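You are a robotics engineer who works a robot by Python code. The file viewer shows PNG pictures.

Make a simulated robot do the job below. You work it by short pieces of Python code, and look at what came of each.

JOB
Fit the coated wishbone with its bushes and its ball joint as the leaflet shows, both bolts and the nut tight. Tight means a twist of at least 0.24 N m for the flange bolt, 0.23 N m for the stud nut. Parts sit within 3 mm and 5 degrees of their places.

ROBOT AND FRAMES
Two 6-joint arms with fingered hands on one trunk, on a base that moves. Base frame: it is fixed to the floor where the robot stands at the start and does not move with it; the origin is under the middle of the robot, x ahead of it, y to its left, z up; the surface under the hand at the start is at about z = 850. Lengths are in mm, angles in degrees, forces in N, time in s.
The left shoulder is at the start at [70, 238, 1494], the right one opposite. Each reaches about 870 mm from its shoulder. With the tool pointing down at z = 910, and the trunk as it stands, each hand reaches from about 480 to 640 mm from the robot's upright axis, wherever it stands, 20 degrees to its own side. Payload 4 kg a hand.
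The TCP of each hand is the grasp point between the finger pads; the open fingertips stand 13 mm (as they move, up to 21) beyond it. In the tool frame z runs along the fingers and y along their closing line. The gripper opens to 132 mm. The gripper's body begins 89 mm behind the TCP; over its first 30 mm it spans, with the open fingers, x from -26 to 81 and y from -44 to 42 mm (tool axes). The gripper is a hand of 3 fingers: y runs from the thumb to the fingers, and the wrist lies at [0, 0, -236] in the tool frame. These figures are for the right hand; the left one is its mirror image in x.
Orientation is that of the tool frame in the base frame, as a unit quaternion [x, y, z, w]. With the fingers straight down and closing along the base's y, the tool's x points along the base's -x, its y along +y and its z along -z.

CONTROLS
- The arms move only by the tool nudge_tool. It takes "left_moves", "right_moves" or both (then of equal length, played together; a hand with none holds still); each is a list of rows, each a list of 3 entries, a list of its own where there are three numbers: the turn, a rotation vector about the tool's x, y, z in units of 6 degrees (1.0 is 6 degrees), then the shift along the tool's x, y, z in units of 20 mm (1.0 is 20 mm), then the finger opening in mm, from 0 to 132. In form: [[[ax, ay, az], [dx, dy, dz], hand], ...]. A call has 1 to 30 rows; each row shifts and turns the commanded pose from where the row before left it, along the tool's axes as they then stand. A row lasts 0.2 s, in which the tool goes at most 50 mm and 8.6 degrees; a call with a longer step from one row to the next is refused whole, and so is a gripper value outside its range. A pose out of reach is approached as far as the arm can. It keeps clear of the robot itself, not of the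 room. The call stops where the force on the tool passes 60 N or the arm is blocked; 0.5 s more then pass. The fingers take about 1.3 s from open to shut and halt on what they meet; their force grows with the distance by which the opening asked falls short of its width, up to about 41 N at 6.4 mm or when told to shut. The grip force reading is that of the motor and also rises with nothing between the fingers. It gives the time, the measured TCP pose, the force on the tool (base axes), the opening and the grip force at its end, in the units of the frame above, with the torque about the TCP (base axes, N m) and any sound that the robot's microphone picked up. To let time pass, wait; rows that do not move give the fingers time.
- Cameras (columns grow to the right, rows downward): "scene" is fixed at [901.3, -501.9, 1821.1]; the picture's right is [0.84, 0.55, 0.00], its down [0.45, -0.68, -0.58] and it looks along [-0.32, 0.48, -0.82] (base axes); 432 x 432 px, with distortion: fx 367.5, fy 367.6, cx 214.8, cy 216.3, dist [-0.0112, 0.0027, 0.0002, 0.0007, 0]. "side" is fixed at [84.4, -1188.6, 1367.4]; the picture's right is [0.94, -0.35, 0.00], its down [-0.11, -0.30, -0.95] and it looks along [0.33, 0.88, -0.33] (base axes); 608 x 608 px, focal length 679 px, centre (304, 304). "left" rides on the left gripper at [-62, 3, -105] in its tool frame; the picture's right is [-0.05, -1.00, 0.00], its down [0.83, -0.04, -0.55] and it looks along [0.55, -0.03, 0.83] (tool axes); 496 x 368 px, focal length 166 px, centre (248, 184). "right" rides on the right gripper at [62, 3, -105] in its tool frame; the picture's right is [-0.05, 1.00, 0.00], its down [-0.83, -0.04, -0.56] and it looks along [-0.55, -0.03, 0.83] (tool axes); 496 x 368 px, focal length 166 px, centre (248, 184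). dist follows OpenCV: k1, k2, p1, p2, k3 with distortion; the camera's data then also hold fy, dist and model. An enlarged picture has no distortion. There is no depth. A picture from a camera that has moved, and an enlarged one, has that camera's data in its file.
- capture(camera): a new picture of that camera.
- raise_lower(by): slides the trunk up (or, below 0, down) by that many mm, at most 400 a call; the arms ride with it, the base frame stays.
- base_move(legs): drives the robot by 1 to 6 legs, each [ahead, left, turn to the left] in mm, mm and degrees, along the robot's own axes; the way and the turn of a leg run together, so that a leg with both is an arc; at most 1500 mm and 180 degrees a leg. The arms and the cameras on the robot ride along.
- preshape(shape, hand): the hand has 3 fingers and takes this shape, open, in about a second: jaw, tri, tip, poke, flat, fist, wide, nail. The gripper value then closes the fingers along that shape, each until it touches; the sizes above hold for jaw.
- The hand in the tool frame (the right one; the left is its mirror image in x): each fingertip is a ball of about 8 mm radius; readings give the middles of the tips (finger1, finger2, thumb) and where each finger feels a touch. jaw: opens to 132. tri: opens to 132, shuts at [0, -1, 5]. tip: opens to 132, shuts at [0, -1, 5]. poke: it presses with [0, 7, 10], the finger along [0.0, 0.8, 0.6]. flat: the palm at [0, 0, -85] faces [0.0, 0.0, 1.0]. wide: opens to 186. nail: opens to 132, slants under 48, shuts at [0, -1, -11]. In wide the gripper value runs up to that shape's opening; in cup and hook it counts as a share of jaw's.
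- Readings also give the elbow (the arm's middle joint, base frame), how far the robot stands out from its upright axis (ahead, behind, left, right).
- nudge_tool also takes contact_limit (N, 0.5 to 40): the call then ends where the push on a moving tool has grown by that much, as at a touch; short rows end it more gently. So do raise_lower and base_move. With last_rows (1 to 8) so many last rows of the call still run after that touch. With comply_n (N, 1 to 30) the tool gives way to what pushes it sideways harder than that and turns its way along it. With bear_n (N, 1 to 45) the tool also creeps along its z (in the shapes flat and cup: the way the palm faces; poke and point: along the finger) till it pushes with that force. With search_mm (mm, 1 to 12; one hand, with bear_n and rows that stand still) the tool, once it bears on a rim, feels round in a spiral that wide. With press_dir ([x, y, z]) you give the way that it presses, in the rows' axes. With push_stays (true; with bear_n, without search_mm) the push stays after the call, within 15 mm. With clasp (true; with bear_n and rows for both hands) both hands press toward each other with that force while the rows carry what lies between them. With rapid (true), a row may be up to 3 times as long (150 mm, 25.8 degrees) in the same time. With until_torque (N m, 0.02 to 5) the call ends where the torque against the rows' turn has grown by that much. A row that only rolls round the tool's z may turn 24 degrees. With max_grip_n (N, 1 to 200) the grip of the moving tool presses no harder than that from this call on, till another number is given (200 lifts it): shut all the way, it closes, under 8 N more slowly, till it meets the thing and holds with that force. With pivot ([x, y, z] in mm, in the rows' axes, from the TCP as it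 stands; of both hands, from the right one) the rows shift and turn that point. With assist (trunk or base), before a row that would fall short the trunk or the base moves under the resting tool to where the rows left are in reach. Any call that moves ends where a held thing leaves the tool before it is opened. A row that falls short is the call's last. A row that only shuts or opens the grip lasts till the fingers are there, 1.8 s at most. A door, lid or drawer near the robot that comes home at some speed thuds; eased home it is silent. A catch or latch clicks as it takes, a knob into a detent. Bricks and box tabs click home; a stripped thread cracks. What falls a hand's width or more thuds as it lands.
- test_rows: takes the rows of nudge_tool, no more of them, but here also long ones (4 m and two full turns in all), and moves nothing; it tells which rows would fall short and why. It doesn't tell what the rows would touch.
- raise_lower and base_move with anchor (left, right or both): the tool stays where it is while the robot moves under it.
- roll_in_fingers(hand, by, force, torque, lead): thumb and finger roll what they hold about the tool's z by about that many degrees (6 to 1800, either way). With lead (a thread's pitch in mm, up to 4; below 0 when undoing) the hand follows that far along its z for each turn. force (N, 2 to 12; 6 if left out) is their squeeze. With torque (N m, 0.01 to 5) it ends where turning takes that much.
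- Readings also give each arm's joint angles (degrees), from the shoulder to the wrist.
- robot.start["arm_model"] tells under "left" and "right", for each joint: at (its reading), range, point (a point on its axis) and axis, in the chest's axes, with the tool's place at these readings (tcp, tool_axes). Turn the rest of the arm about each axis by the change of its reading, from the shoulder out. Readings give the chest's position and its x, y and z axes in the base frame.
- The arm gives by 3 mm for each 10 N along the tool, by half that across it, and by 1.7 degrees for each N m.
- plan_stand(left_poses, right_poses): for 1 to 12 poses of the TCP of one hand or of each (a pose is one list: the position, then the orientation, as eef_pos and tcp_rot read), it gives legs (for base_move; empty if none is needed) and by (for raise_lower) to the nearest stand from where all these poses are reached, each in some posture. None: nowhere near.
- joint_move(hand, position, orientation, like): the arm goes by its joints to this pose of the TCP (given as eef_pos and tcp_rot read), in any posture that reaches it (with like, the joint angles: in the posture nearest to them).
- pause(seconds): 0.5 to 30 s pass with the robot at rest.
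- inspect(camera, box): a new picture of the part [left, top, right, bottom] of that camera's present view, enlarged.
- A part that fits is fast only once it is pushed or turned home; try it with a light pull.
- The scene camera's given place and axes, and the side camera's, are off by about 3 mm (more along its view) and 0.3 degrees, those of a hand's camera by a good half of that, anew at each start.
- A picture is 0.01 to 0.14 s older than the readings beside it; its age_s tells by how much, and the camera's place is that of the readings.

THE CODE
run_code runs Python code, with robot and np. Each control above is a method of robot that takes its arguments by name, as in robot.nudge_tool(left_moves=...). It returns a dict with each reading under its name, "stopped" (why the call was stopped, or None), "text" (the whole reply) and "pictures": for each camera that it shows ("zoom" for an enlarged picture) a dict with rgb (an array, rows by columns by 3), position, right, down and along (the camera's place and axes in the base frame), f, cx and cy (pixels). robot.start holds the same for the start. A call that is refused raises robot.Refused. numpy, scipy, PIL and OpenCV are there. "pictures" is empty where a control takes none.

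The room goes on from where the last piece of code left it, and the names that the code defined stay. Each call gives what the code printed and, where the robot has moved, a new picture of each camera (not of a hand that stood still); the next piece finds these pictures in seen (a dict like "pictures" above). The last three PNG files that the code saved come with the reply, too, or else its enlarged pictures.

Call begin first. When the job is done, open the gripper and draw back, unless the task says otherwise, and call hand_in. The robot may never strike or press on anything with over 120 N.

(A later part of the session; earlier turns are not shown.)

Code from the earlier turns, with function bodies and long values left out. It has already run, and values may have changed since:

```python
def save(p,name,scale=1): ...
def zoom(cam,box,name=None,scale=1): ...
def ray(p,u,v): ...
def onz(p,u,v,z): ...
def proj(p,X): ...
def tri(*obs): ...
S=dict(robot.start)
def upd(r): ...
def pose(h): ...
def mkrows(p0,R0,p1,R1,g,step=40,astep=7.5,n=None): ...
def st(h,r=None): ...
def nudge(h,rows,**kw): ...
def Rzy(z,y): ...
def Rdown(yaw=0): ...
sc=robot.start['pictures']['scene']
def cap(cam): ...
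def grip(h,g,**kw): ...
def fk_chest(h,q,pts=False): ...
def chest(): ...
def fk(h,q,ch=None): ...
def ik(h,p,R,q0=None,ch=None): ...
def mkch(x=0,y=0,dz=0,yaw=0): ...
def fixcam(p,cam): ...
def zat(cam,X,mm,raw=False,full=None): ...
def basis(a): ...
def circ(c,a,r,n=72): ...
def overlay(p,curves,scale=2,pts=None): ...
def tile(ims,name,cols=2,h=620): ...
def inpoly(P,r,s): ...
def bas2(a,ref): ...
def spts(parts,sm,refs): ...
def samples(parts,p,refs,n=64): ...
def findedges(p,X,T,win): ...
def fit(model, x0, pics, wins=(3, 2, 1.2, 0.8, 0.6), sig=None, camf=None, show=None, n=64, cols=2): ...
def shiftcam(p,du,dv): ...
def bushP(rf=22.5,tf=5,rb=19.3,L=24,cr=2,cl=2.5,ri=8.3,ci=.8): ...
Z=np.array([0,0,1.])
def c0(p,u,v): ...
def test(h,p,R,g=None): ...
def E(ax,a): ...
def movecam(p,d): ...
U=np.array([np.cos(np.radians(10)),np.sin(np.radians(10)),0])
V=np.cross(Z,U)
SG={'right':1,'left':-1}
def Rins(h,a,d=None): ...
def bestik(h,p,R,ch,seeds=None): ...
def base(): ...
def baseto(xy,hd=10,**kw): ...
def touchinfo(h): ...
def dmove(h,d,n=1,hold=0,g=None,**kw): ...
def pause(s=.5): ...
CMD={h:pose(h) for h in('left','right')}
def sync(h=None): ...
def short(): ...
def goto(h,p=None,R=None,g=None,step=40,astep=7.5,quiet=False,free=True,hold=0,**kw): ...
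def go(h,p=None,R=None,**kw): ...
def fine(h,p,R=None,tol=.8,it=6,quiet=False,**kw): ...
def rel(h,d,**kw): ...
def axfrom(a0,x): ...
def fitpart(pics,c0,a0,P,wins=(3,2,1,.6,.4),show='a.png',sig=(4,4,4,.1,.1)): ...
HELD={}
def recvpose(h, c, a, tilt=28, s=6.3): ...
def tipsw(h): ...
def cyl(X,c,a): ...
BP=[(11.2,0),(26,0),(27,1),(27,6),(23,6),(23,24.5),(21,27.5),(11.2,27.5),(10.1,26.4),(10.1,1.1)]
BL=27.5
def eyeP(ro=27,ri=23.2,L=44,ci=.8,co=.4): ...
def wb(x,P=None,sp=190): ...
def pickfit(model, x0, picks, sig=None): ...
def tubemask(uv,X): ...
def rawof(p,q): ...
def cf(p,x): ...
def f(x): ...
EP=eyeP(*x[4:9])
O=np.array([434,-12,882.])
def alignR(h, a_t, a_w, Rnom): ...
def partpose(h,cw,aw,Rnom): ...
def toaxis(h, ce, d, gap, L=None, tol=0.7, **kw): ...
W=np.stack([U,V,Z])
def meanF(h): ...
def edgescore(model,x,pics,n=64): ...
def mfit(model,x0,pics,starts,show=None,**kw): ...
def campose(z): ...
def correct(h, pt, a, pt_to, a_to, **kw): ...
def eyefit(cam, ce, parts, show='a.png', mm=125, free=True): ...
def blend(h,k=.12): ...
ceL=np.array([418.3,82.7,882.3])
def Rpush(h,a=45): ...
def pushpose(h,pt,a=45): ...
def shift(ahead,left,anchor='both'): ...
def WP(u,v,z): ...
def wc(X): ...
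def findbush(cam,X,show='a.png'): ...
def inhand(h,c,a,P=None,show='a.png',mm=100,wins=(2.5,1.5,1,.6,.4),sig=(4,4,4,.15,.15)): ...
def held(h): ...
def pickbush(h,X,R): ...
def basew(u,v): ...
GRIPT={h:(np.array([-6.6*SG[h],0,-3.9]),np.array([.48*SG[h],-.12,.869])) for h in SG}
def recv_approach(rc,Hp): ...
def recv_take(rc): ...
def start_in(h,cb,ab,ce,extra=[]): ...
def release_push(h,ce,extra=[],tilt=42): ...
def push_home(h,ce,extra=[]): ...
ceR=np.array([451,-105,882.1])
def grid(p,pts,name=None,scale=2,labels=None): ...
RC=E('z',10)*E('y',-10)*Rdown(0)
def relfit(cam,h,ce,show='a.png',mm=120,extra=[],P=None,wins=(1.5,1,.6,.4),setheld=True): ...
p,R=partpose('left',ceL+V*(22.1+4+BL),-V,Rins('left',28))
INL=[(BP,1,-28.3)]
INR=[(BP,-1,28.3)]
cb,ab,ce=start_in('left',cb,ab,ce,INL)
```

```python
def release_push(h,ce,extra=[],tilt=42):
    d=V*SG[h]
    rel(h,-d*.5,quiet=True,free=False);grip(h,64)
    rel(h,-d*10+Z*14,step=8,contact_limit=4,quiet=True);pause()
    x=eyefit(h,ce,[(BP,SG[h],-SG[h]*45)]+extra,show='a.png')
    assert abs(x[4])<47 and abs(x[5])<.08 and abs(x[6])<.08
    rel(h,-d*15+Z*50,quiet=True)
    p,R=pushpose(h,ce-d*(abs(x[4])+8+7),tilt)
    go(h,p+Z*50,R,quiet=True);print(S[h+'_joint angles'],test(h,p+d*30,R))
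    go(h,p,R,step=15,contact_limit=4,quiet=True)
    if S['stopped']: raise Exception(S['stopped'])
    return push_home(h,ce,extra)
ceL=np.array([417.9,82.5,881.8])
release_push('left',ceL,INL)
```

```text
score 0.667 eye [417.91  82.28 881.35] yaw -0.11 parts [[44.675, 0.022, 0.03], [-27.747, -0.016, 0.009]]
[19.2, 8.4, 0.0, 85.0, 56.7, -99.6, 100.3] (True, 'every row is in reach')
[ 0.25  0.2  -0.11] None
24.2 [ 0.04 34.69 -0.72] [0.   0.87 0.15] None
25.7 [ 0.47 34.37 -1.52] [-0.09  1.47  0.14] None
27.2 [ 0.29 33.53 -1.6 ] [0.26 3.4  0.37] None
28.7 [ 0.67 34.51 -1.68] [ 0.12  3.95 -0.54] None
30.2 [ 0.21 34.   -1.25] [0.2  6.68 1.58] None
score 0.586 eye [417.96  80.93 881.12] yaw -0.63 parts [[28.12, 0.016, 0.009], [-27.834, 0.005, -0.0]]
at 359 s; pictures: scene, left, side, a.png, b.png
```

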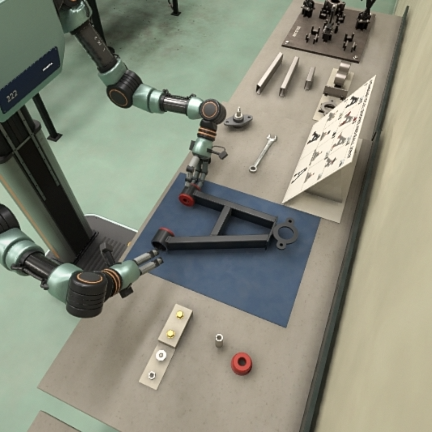

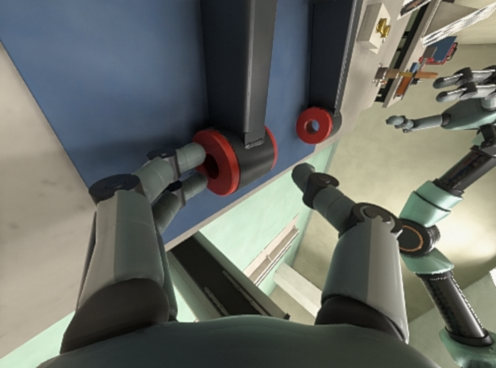

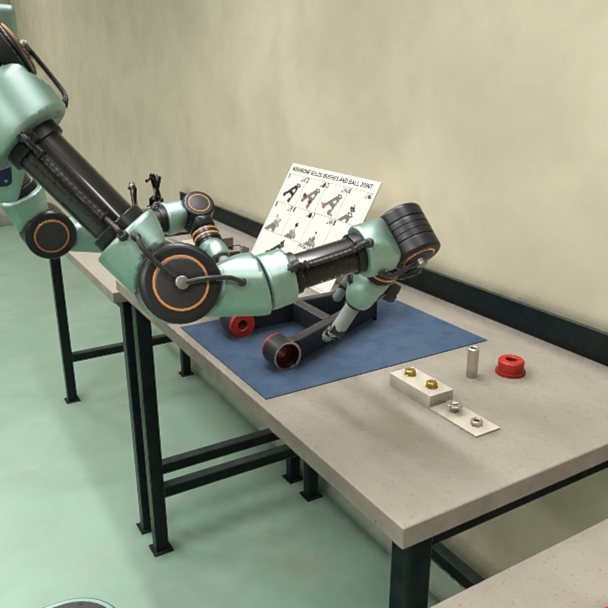

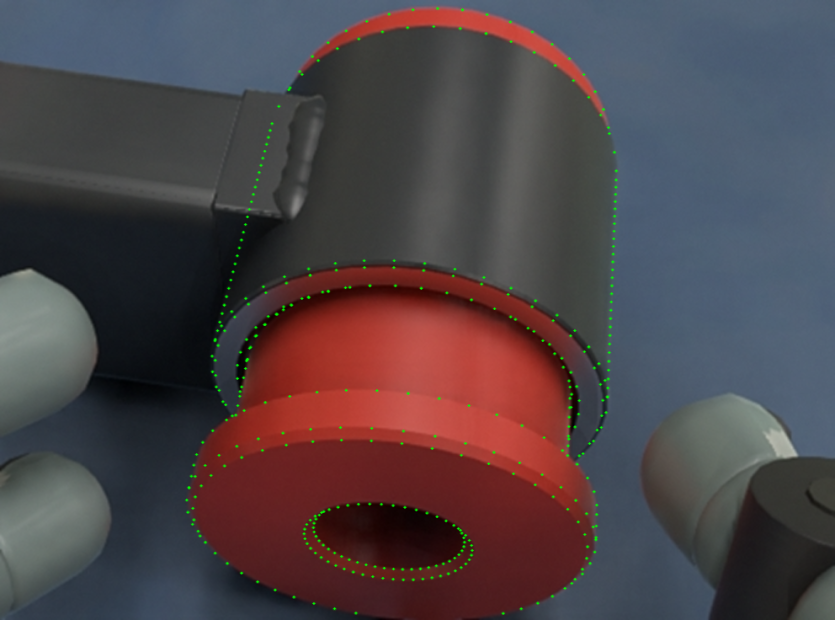

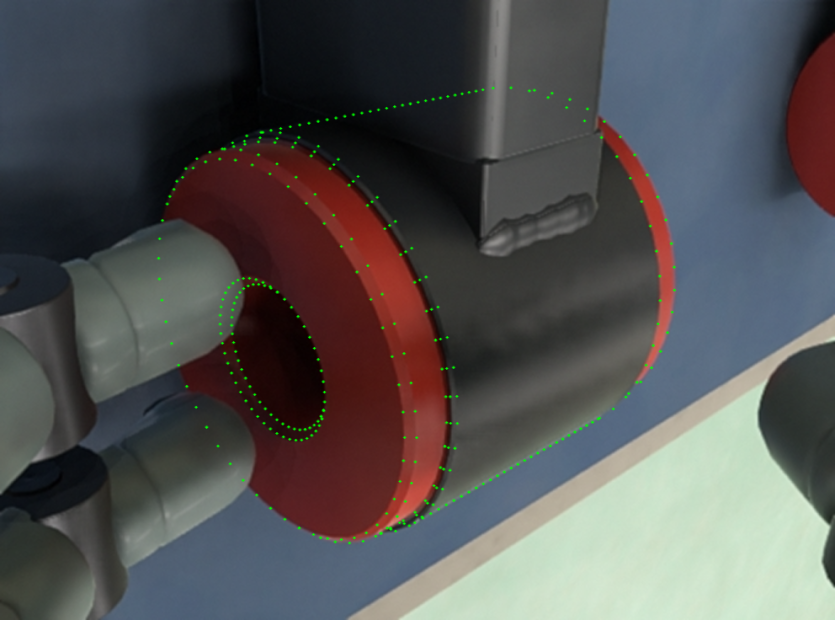

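```python
print(wc(onz(sc,38,387,850)),wc(onz(sc,41,411,850)))
rel('left',V*10+Z*60,quiet=True)
go('left',WP(0,200,110),Rins('left',55)*E('z',10),quiet=True)
go('left',WP(0,230,85),Rdown(10)*E('y',15)*E('z',60),quiet=True,g=70)
go('right',WP(-20,-200,135),Rins('right',35)*E('z',-20),quiet=True)
print(S['left_joint angles'],S['right_joint angles'],S['left_elbow'],S['right_elbow'])
upd(robot.base_move(legs=[[0,0,-39]]));print(S['robot x, y, heading'],S['stopped']);pause();sync()
print(wc(pose('left')[0]),wc(pose('right')[0]))
```

```text
[ -91.15 -569.42  -32.  ] [ -50.79 -608.8   -32.  ]
Traceback (most recent call last):
  File "code56", line 5, in <module>
    go('left',WP(0,230,85),Rdown(10)*E('y',15)*E('z',60),quiet=True,g=70)
    ~~^^^^^^^^^^^^^^^^^^^^^^^^^^^^^^^^^^^^^^^^^^^^^^^^^^^^^^^^^^^^^^^^^^^
  File "code22", line 29, in go
    if not ok: raise Exception(t)
               ^^^^^^^^^^^^^^^^^^
Exception: left hand would fall short: row 3, 4, 5, 6, 7, 8 (row 3: joint 5 at its end (1 is at the shoulder); short by 2.0 mm and 3.0 degrees; the last pose is in reach with the trunk moved by 100.0 mm; with assist the robot looks for a place from which the rows are in reach)
at 363 s; pictures: scene, left, side
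```

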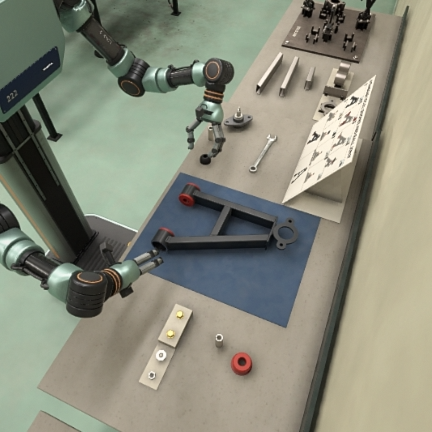

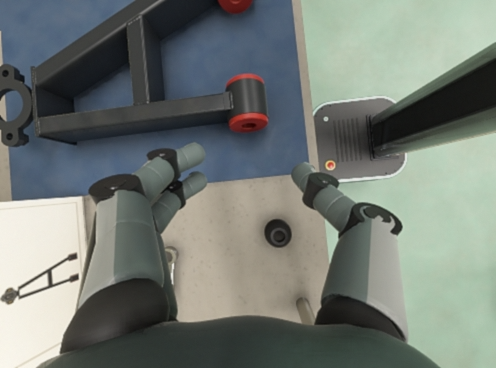

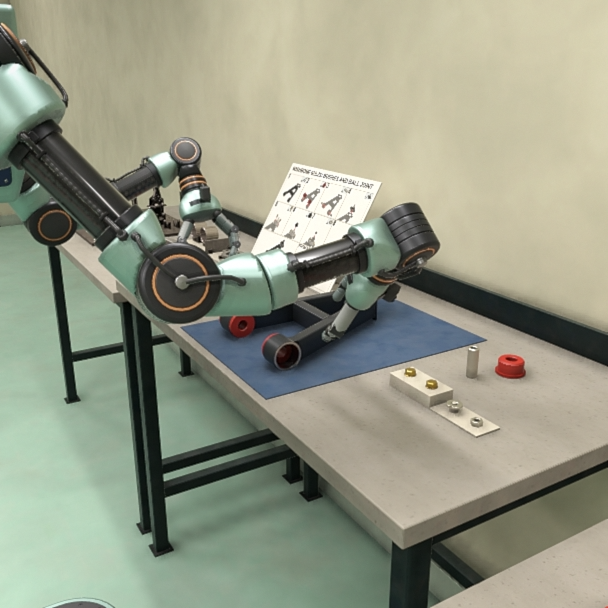

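```python
def Rl(yaw=0,lean=0,hd=10): return E('z',hd)*E('y',-lean)*Rdown(yaw)
go('left',WP(0,230,95),Rl(-45,18),quiet=True,g=70)
go('right',WP(-20,-200,135),Rins('right',35)*E('z',-20),quiet=True)
print(S['left_joint angles'],S['right_joint angles'],S['left_elbow'],S['right_elbow'])
upd(robot.base_move(legs=[[0,0,-39]]));print(S['robot x, y, heading'],S['stopped']);pause();sync()
print(wc(pose('left')[0]),wc(pose('right')[0]))
```

```text
[11.2, -5.5, 0.0, 111.4, -5.7, -104.3, 43.4] [18.9, 26.5, 0.0, 84.3, 82.0, -100.6, -10.3] [44.8, 149.7, 1057.8] [169.5, -427.2, 1105.6]
[-82.1, -85.3, -29.7] None
[  14.   -148.08   95.3 ] [-272.3  -466.81  133.7 ]
at 369 s; pictures: scene, right, left, side
```

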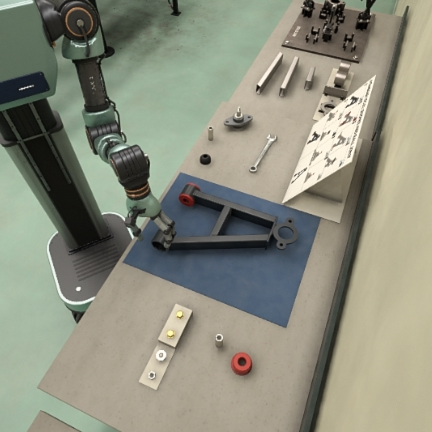

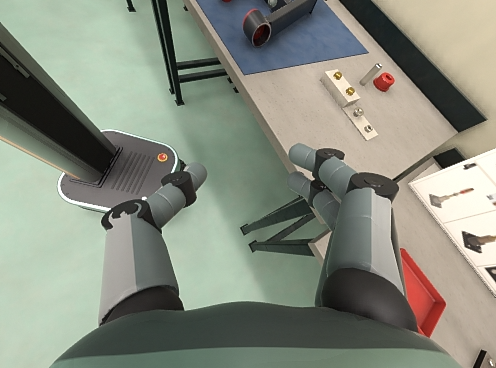

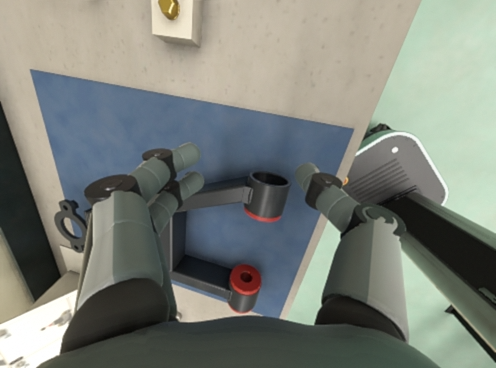

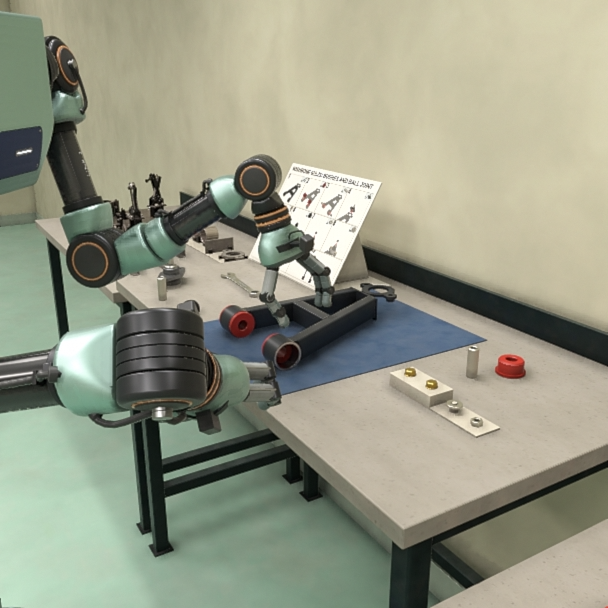

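```python
baseto(O-230*U-110*V,hd=base()[1]);pause();sync()
print(wc(pose('left')[0]),wc(pose('right')[0]))
RB=Rl(0,0,-30)
Bp=np.array([828.5,-273,850.])
go('left',Bp+Z*95,Rl(0,8,-30),quiet=True)
go('left',Bp+Z*75,RB);print(S['left_joint angles'],test('left',Bp+Z*24,RB))
pause();Bp=findbush('left',Bp)
```

```text
base [230.6, -161.4, -29.6] None [233.4, -163.1, 1366.0]
[ 311.03 -277.53   94.3 ] [  24.22 -597.48  134.4 ]
left t 375.6 p [ 829.  -272.5  925.6] z [ 0.  0. -1.] y [0.5  0.87 0.  ] F [-0.2, -0.4, 0.5] T [0.0, 0.02, -0.01] gap 69.5 gf 0.0 stop None
   err [0.5 0.5 0.6] 0.09
[30.9, -5.1, 0.0, 74.6, -4.4, -105.5, 91.1] (True, 'every row is in reach')
score 0.691 [ 828.29 -275.52  850.48]
at 376 s; pictures: scene, right, left, side, a.png
```

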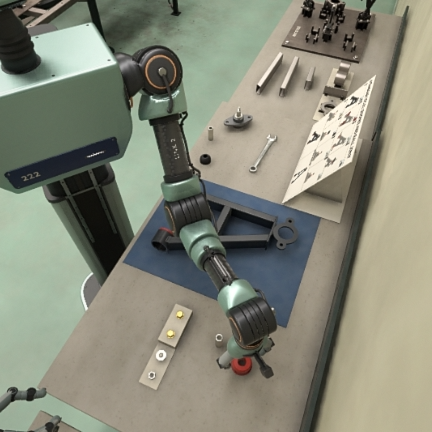

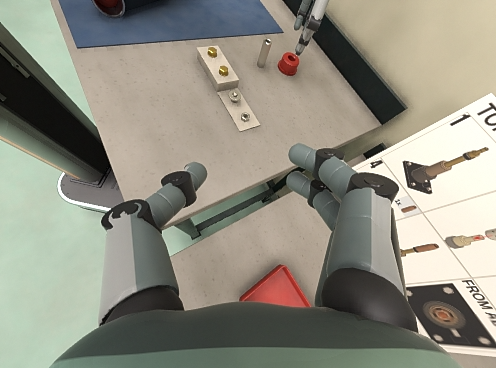

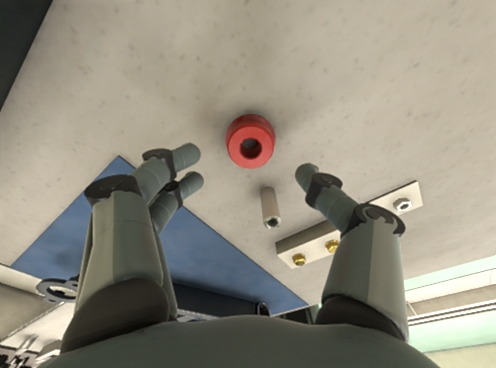

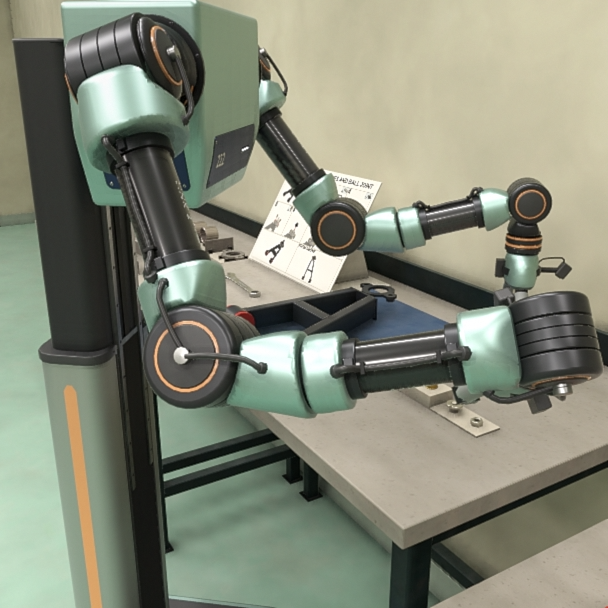

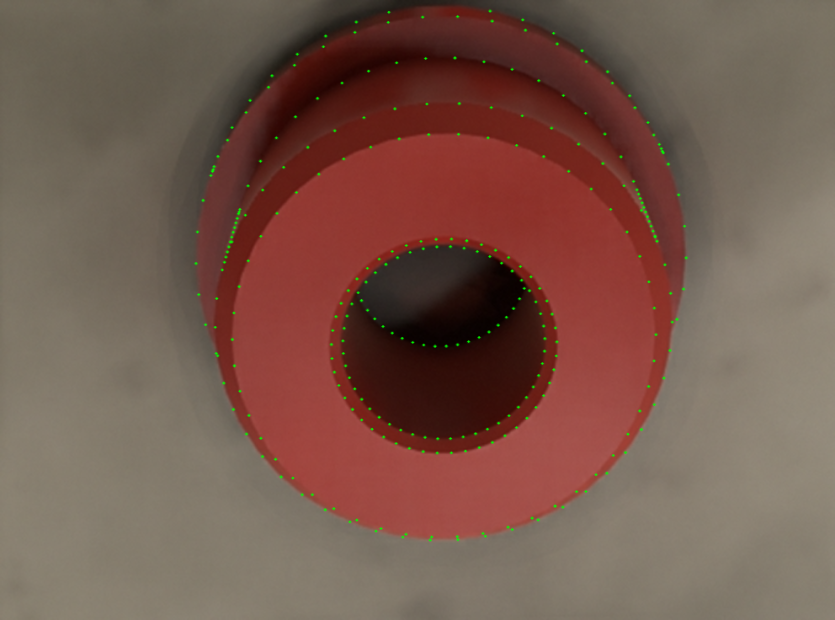

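```python
pickbush('left',Bp,RB)
go('left',CMD['left'][0]+Z*65,Rl(0,15,-30),quiet=True)
baseto(O-520*U-30*V,hd=base()[1]);baseto(base()[0],hd=10);pause();sync()
print(wc(pose('left')[0]),wc(pose('right')[0]),wc(base()[0]))
go('left',WP(30,130,110),Rins('left',45)*E('z',90),quiet=True)
go('right',WP(35,-170,110),Rins('right',20),quiet=True,g=78)
recv_approach('right',WP(35,-25,105))
```

```text
['left_fingertips: [[-12.3, 27.3, 4.5], [12.2, 27.7, 5.6], [-0.3, -29.0, 4.1]]', 'left_touch: [[-9.8, 21.0, 4.9], [9.6, 21.9, 5.0], [1.1, -22.0, 3.5]]'] []
score 0.664 in hand [-0.22  0.46 23.37] [-0.02  0.01 -1.  ] tips(s,r) [19.4 29.1 17.9 29.9 18.9 28.9] gap 39.6
base [-66.1, -134.7, -29.4] None [-65.1, -134.4, 1366.0]
base [-68.0, -132.9, 9.6] None [-65.3, -133.6, 1365.6]
[ 62.04 160.06 106.7 ] [ -13.91 -250.49  133.9 ] [-515.27  -31.91 -882.  ]
score 0.656 score 0.691 [-6.54 -0.35 -5.52] [ 0.48 -0.12  0.87]
score 0.702 [-6.97  0.21 -4.46] [ 0.49 -0.12  0.87] [12.5  42.02  0.23 40.42 15.39 38.94]
at 404 s; pictures: scene, right, left, side, a.png
```

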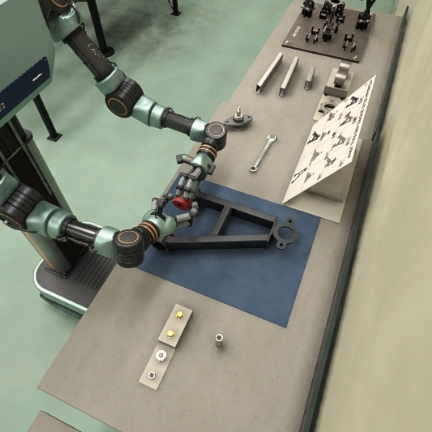

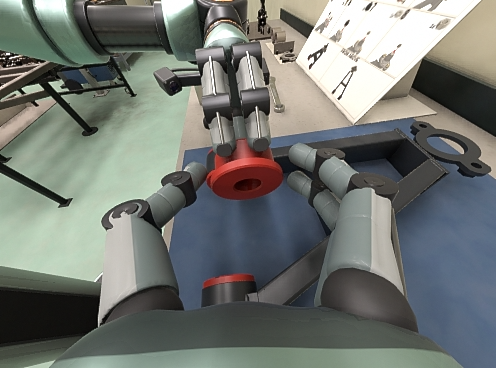

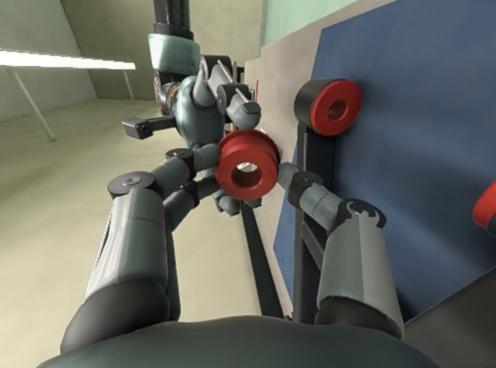

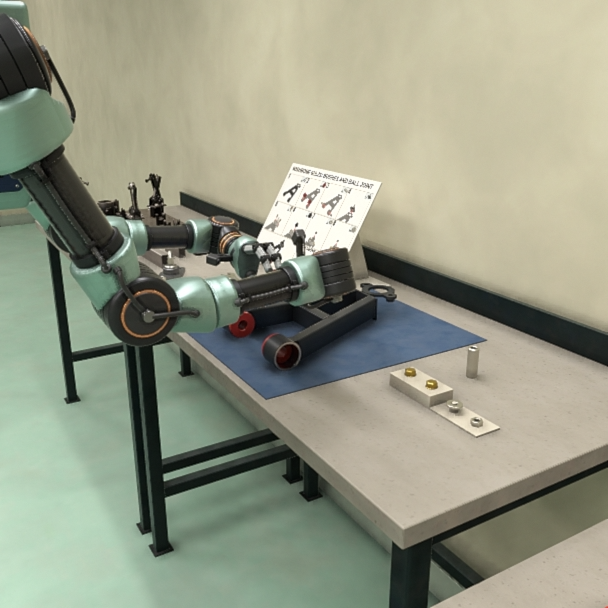

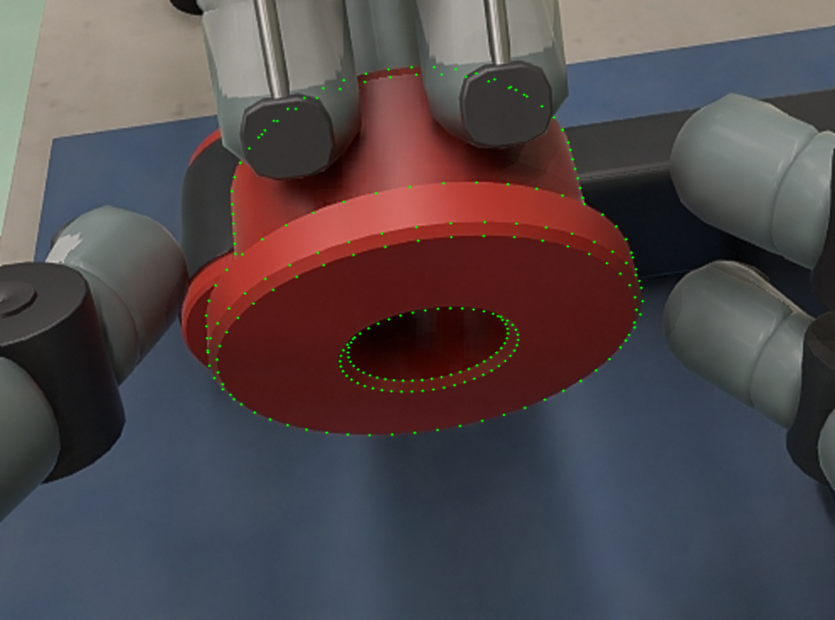

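```python
recv_take('right')
go('left',WP(30,200,105),Rins('left',45)*E('z',45),quiet=True)
p,R=partpose('right',ceR-V*(22.1+4+BL),V,Rins('right',28))
go('right',p+Z*70,R,quiet=True);print(S['right_joint angles'],test('right',p,R),S['right_elbow'])
go('right',p+Z*3,R,step=10,contact_limit=3);pause()
cb,ab,ce=relfit('right','right',ceR,'b.png',extra=INR)
```

```text
['right_fingertips: [[12.3, 24.4, 4.8], [-11.7, 32.3, 5.3], [-0.1, -32.6, 4.4]]', 'right_touch: [[8.7, 17.9, 6.5], [-10.7, 23.5, 4.0], [-1.3, -24.7, 2.5]]'] []
right t 405.5 p [470.6 -23.3 989.8] z [-0.07  0.94 -0.33] y [ 1.    0.06 -0.02] F [0.5, 0.1, 0.7] T [0.0, -0.01, -0.04] gap 44.4 gf 3.5 stop None
score 0.735 in hand [-7.13 -0.12 -4.75] [ 0.47 -0.12  0.87] tips(s,r) [14.8 27.8  2.6 32.  15.2 29. ] gap 41.7
['right_fingertips: [[11.5, 23.2, 5.4], [-12.6, 29.8, 5.4], [0.3, -30.7, 4.3]]', 'right_touch: [[8.7, 17.9, 5.0], [-10.6, 24.0, 3.8], [-1.3, -25.8, 3.5]]'] []
[13.9, 10.6, 0.0, 81.9, 71.4, -88.1, 7.7] (True, 'every row is in reach') [151.8, -396.6, 1065.6]
right t 415.9 p [ 458.  -151.4  890.5] z [-0.04  0.88 -0.48] y [ 1.    0.05 -0.  ] F [0.1, -0.3, 0.4] T [0.01, 0.0, 0.03] gap 41.7 gf 10.4 stop None
   err [-2.04 -1.2   1.41] 0.09
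score 0.701 score 0.7 
 right nose-eye centre (u,v,z) [ -0.39 -25.6    4.09] axis [ 0.01  1.   -0.  ] eye [ 451.4  -106.21  883.41] yaw 0.01 part shift [ 0.03 -0.17  0.16]
 held (array([-7.07, -0.1 , -4.98]), array([ 0.47, -0.12,  0.87])) tips [14.97 27.77  2.78 32.01 15.34 29.01]
at 416 s; pictures: scene, right, left, side, a.png, b.png
```

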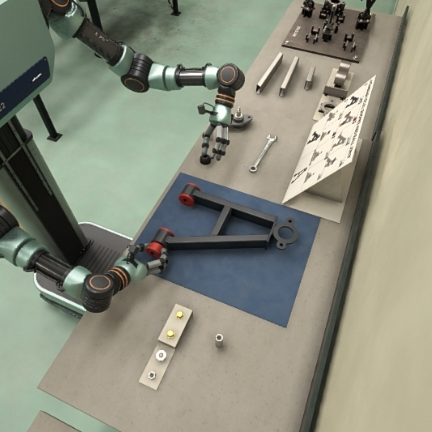

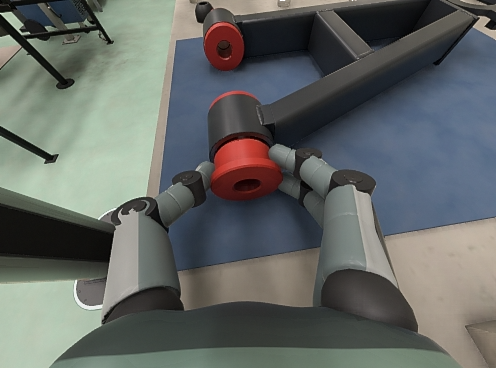

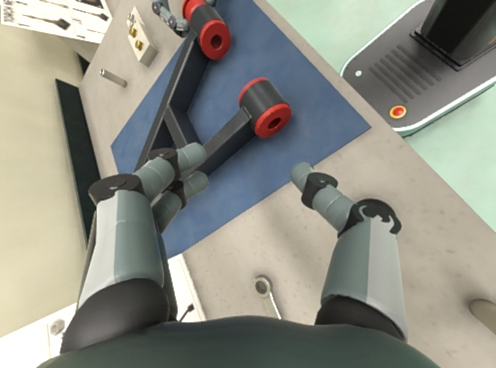

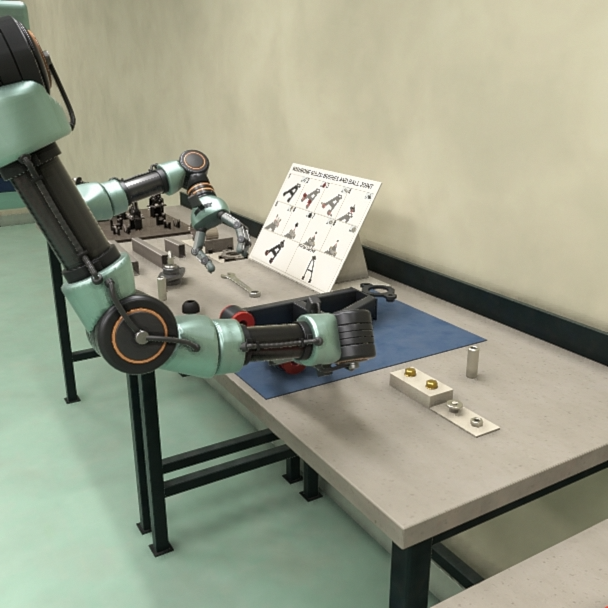

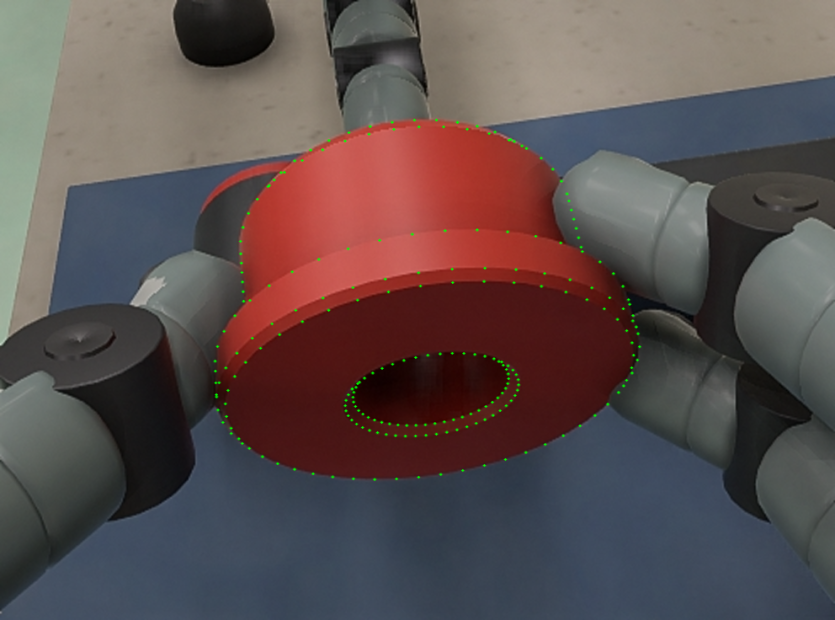

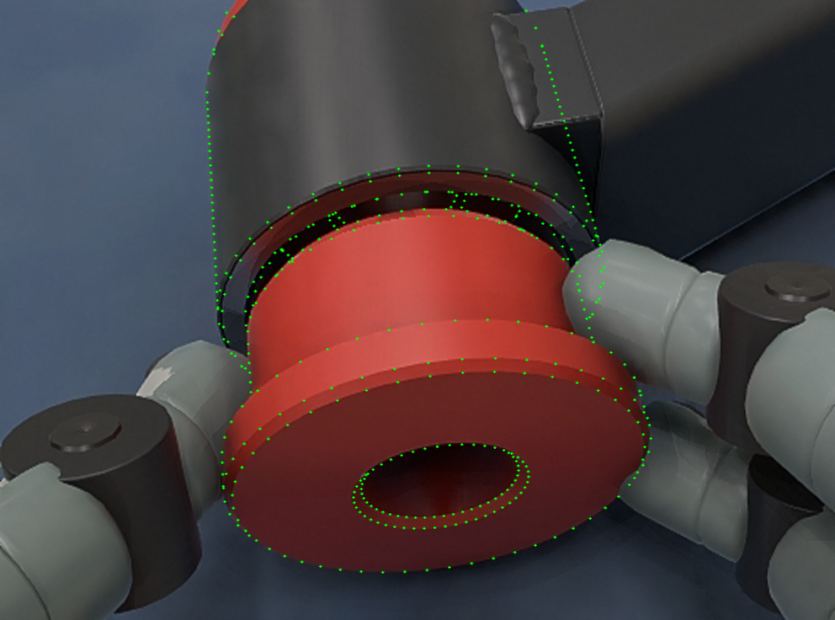

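```python
cb,ab,ce=start_in('right',cb,ab,ce,INR)
dep=22.1+(cb+ab*BL-ce)@V;print('depth',dep)
if 3.5<dep<8: release_push('right',np.array([451.2,-105.5,882.5]),INR)
```

```text
3 [-0.01  0.07 -0.21] None 41.7
5 [ 0.18 -0.01 -0.06] None 41.7
6.5 [ 0.28 -1.51 -0.21] None 41.7
8 [ 0.31 -3.6   0.36] None 42.0
score 0.67 score 0.669 
 right nose-eye centre (u,v,z) [  0.33 -17.61  -0.14] axis [ 0.  1. -0.] eye [ 452.04 -105.98  882.35] yaw -0.03 part shift [-0.09  0.01 -0.17]
 held (array([-7.22, -0.18, -4.89]), array([ 0.47, -0.12,  0.87])) tips [14.91 27.94  2.79 32.03 15.3  28.95]
depth 4.4889404034475255
score 0.754 eye [ 451.83 -104.05  881.96] yaw 0.15 parts [[-44.66, 0.011, 0.022], [27.458, -0.0, 0.014]]
[19.3, 5.4, 0.0, 85.6, 54.1, -100.4, 100.6] (True, 'every row is in reach')
[ 0.19  0.13 -0.07] None
22.4 [  1.23 -37.58  -0.21] [-0.19 -0.02 -0.03] None
23.9 [ -0.6  -35.83   0.09] [ 0.02 -0.    0.02] None
25.4 [  0.19 -33.13   0.69] [-0.06 -0.33  0.22] None
26.9 [  0.8  -35.52   0.37] [-0.02 -1.28  0.34] None
28.4 [  0.48 -35.14  -0.18] [-0.57 -3.24  0.23] None
29.9 [  0.96 -33.86   0.18] [-0.4  -5.7   1.99] None
score 0.653 eye [ 450.63 -105.87  881.51] yaw 0.58 parts [[-28.439, 0.003, -0.001], [27.703, -0.002, 0.003]]
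at 441 s; pictures: scene, right, side, a.png, b.png
```

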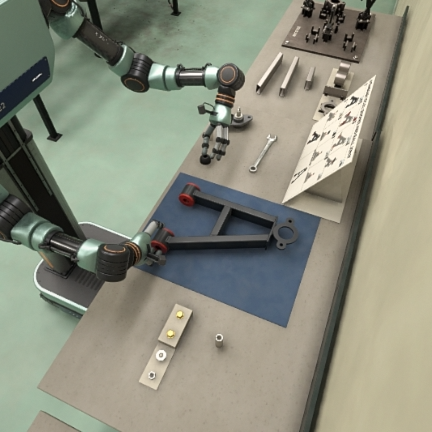

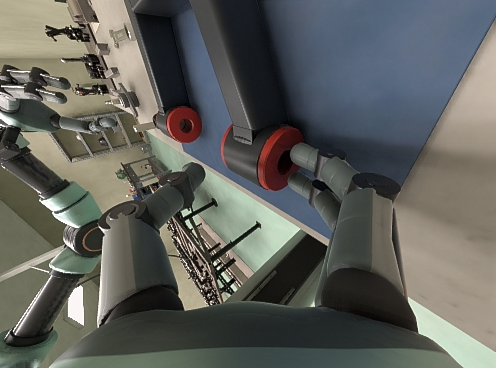

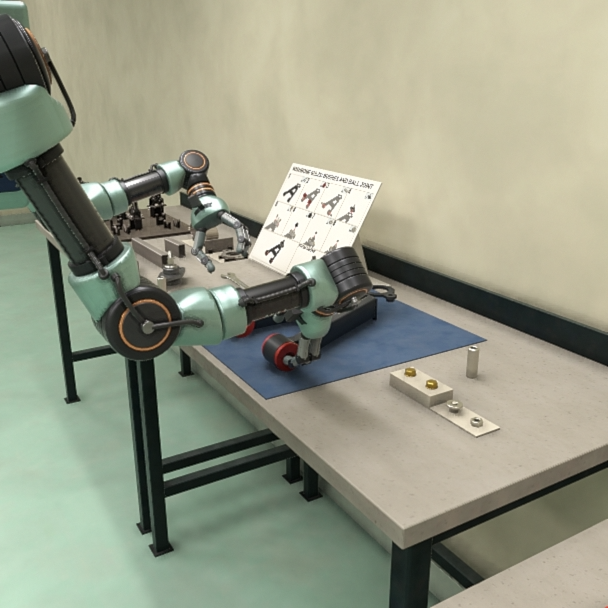

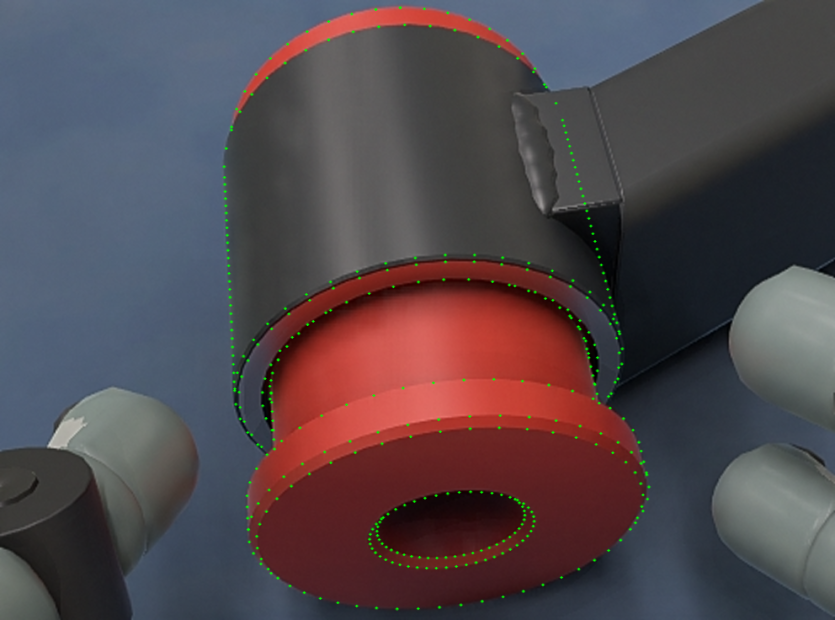

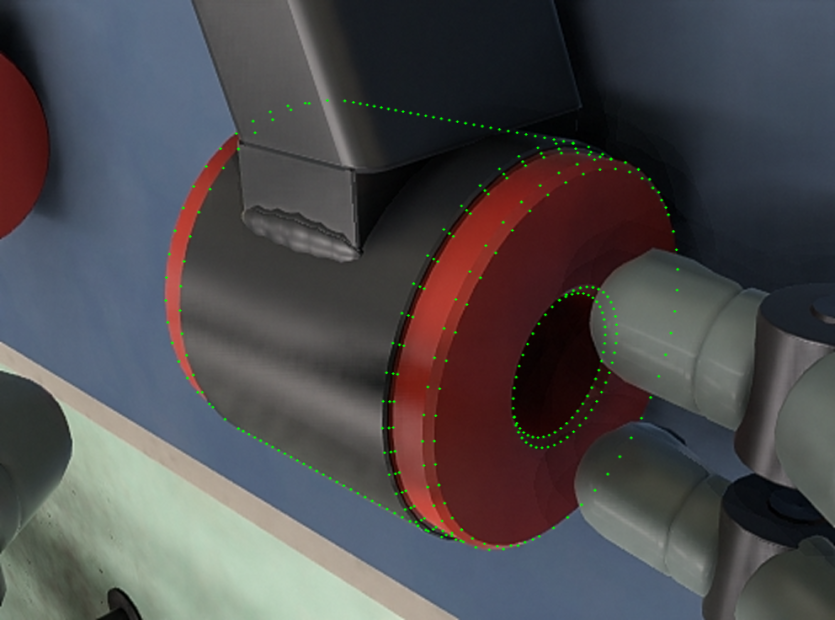

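```python
def sounds(r): return [l for l in r['text'].split('\n') if any(k in l.lower() for k in('sound','click','heard','thud','crack','microphone'))]
def squeeze(h,ce,F=40,dz=12):
    R=Rpush(h,75);p=ce+Z*dz-V*SG[h]*1.2
    go(h,p+Z*60,R,g=84,quiet=True);print(S[h+'_joint angles'])
    go(h,p,R,step=15,contact_limit=4,quiet=True)
    if S['stopped']: raise Exception(S['stopped'])
    r=grip(h,0,max_grip_n=10);st(h);touchinfo(h);print(sounds(r))
    r=nudge(h,[[[0,0,0],[0,0,0],0.]]*4,max_grip_n=F);st(h);touchinfo(h);print(sounds(r))
    zat(h,ce,140);r=grip(h,84);print(sounds(r));rel(h,Z*45,quiet=True);pause()
rel('right',-V*10+Z*70,quiet=True)
basew(-520,0)
squeeze('right',ceR)
PAIR=[(BP,1,-28.2),(BP,-1,28.2)]
x=eyefit('right',ceR,PAIR,show='a.png',mm=130)
```

```text
base [-74.6, -99.3, 9.6] None [-75.8, -99.3, 1366.0]
Traceback (most recent call last):
  File "code62", line 13, in <module>
    squeeze('right',ceR)
    ~~~~~~~^^^^^^^^^^^^^
  File "code62", line 5, in squeeze
    go(h,p+Z*60,R,g=84,quiet=True);print(S[h+'_joint angles'])
    ~~^^^^^^^^^^^^^^^^^^^^^^^^^^^^
  File "code22", line 29, in go
    if not ok: raise Exception(t)
               ^^^^^^^^^^^^^^^^^^
Exception: right hand would fall short: row 5 (row 5: the arm would meet the robot's body; short by 6.0 mm and 5.0 degrees; no clear posture reaches the last pose from here; it does with the base 0.0 mm ahead and 100.0 to the left; it does with the tool turned by [15.0, 3.0, 0.0] degrees about the base axes; with assist the robot looks for a place from which the rows are in reach)
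at 443 s; pictures: scene, right, left, side
```

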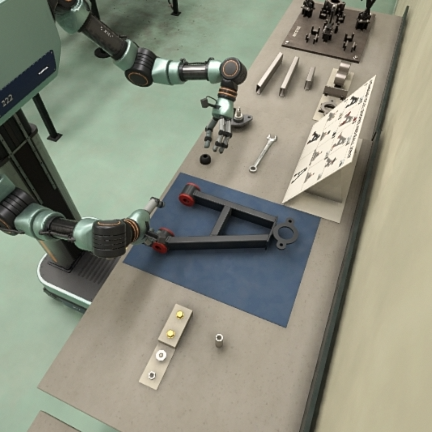

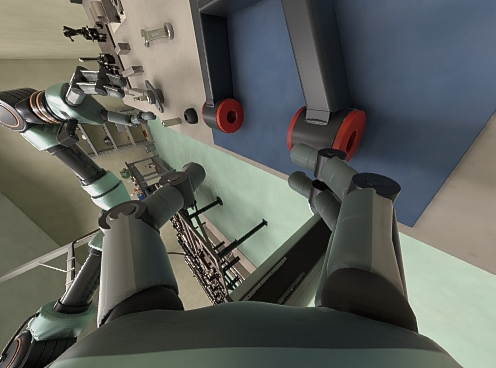

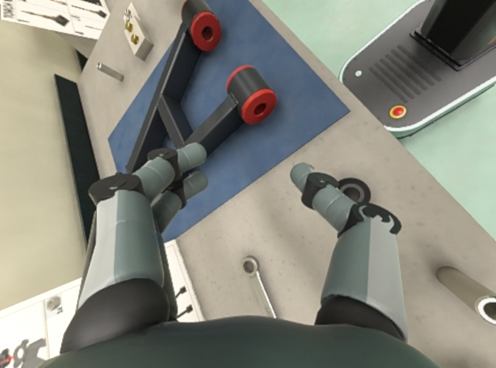

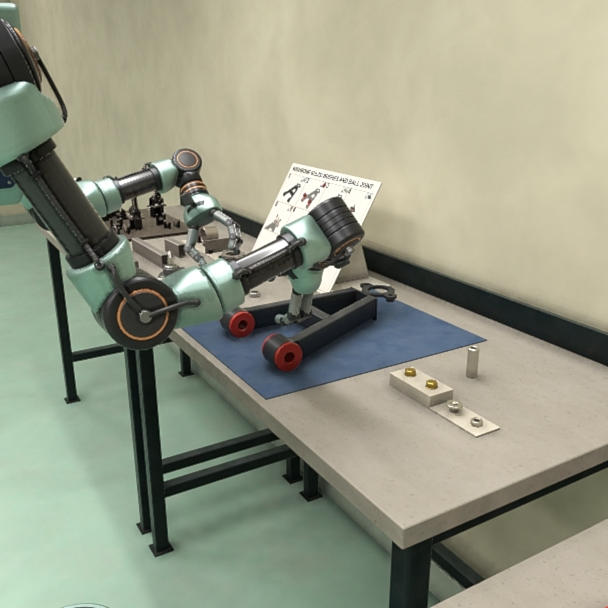

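```python
basew(-520,60)
squeeze('right',ceR)
PAIR=[(BP,1,-28.2),(BP,-1,28.2)]
x=eyefit('right',ceR,PAIR,show='a.png',mm=130)
```

```text
base [-93.3, -47.0, 9.8] None [-90.9, -43.4, 1365.4]
[23.2, -4.2, 0.0, 90.7, 12.0, -113.0, 96.1]
right t 454.8 p [ 452.  -107.6  895.1] z [-0.04  0.25 -0.97] y [ 0.17 -0.95 -0.25] F [-1.1, -0.5, 0.0] T [-0.05, -0.03, -0.01] gap 54.1 gf 10.2 stop None
['right_fingertips: [[12.4, 35.2, 4.6], [-12.5, 35.6, 5.6], [0.1, -36.2, 4.6]]', 'right_touch: [[11.8, 29.1, 7.1], [-12.0, 28.5, 7.5], [0.4, -30.7, -0.2]]'] []
[]
right t 455.8 p [ 451.9 -107.   894.7] z [-0.04  0.24 -0.97] y [ 0.17 -0.95 -0.24] F [-0.3, 1.1, -1.0] T [-0.42, -0.06, 0.04] gap 52.1 gf 40.0 stop None
['right_fingertips: [[11.8, 34.0, 5.3], [-12.4, 33.8, 5.6], [0.2, -34.5, 3.3]]', 'right_touch: [[12.3, 29.6, 6.4], [-12.3, 29.3, 6.1], [0.4, -30.2, 1.2]]'] []
[]
[]
score 0.663 eye [ 451.81 -106.57  880.9 ] yaw 0.53 parts [[-28.237, 0.003, -0.003], [27.726, 0.006, 0.016]]
at 459 s; pictures: scene, right, left, side, a.png
```

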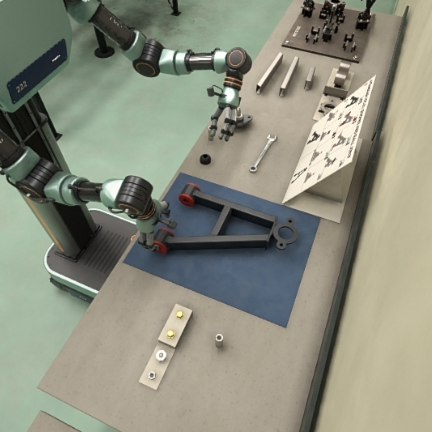

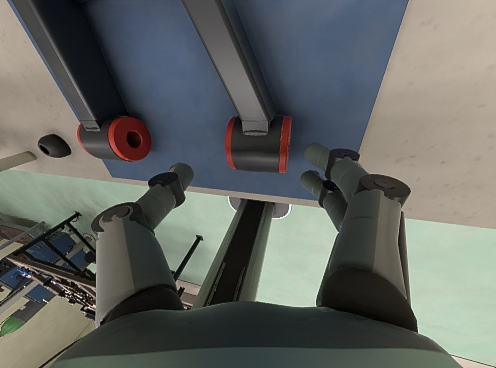

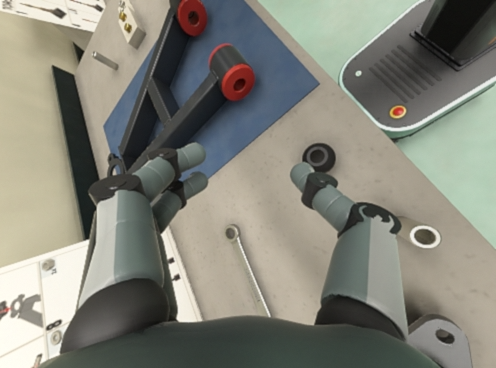

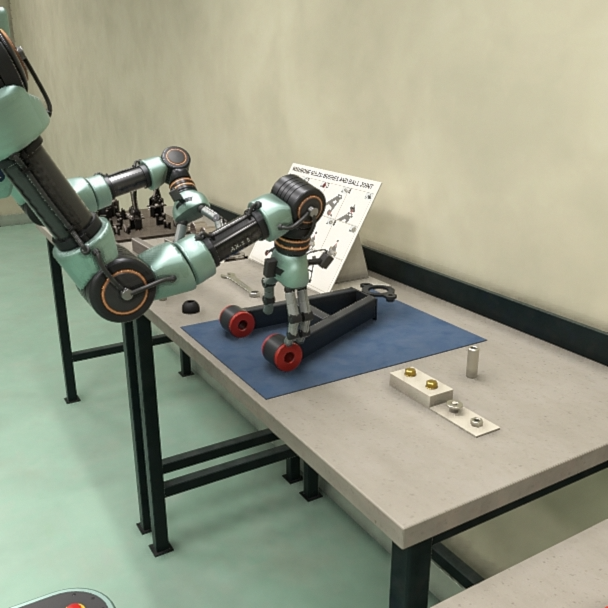

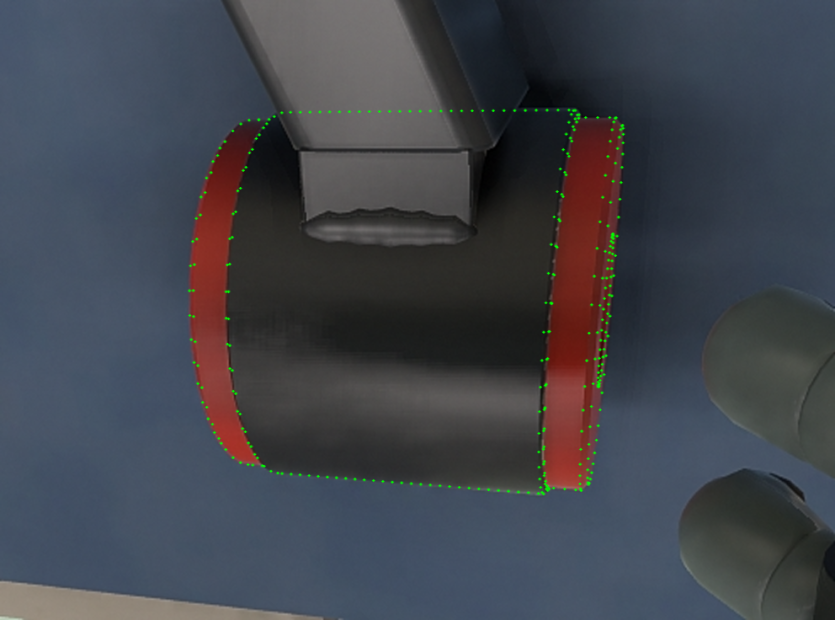

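```python
go('right',WP(0,-160,120),Rpush('right',45),quiet=True)
go('right',WP(0,-200,115),Rins('right',40),quiet=True)
basew(-520,-60)
print(wc(pose('left')[0]),wc(pose('right')[0]))
go('left',WP(0,170,110),Rpush('left',45),quiet=True)
squeeze('left',ceL)
x=eyefit('left',ceL,PAIR,show='a.png',mm=130)
SLp=onz(sc,210,128,905);print(SLp)
go('left',WP(0,200,100),Rins('left',55),quiet=True)
basew(-520,100)
```

```text
base [-65.0, -160.4, 9.6] None [-64.7, -156.1, 1366.3]
[ 24.88 174.53 104.6 ] [   4.68 -315.51  115.7 ]
[21.9, -3.3, 0.0, 92.7, 13.2, -113.3, 96.8]
left t 480.0 p [416.6  85.2 891.3] z [ 0.04 -0.25 -0.97] y [-0.17  0.95 -0.26] F [-1.6, 4.8, 1.0] T [0.15, 0.03, -0.03] gap 54.4 gf 10.1 stop None
['left_fingertips: [[-12.1, 34.0, 5.5], [12.2, 33.3, 4.9], [0.2, -39.1, 4.1]]', 'left_touch: [[-11.1, 27.0, 5.4], [12.2, 27.1, 7.3], [-0.1, -33.0, -0.4]]'] []
[]
left t 481.0 p [416.7  84.8 891. ] z [ 0.04 -0.24 -0.97] y [-0.17  0.95 -0.24] F [-0.9, 1.6, -1.3] T [0.47, 0.07, -0.04] gap 51.9 gf 39.7 stop None
['left_fingertips: [[-12.3, 31.7, 5.1], [12.0, 32.2, 4.6], [0.3, -37.1, 3.9]]', 'left_touch: [[-12.4, 27.0, 6.7], [12.1, 26.1, 6.6], [0.4, -33.2, 0.7]]'] []
[]
[]
score 0.622 eye [418.65  81.85 880.54] yaw -0.3 parts [[-27.9, -0.003, 0.012], [28.131, 0.002, -0.001]]
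[312.53 364.8  905.  ]
base [-100.8, 2.9, 9.6] None [-95.5, 4.4, 1364.9]
at 490 s; pictures: scene, right, left, side, a.png
```

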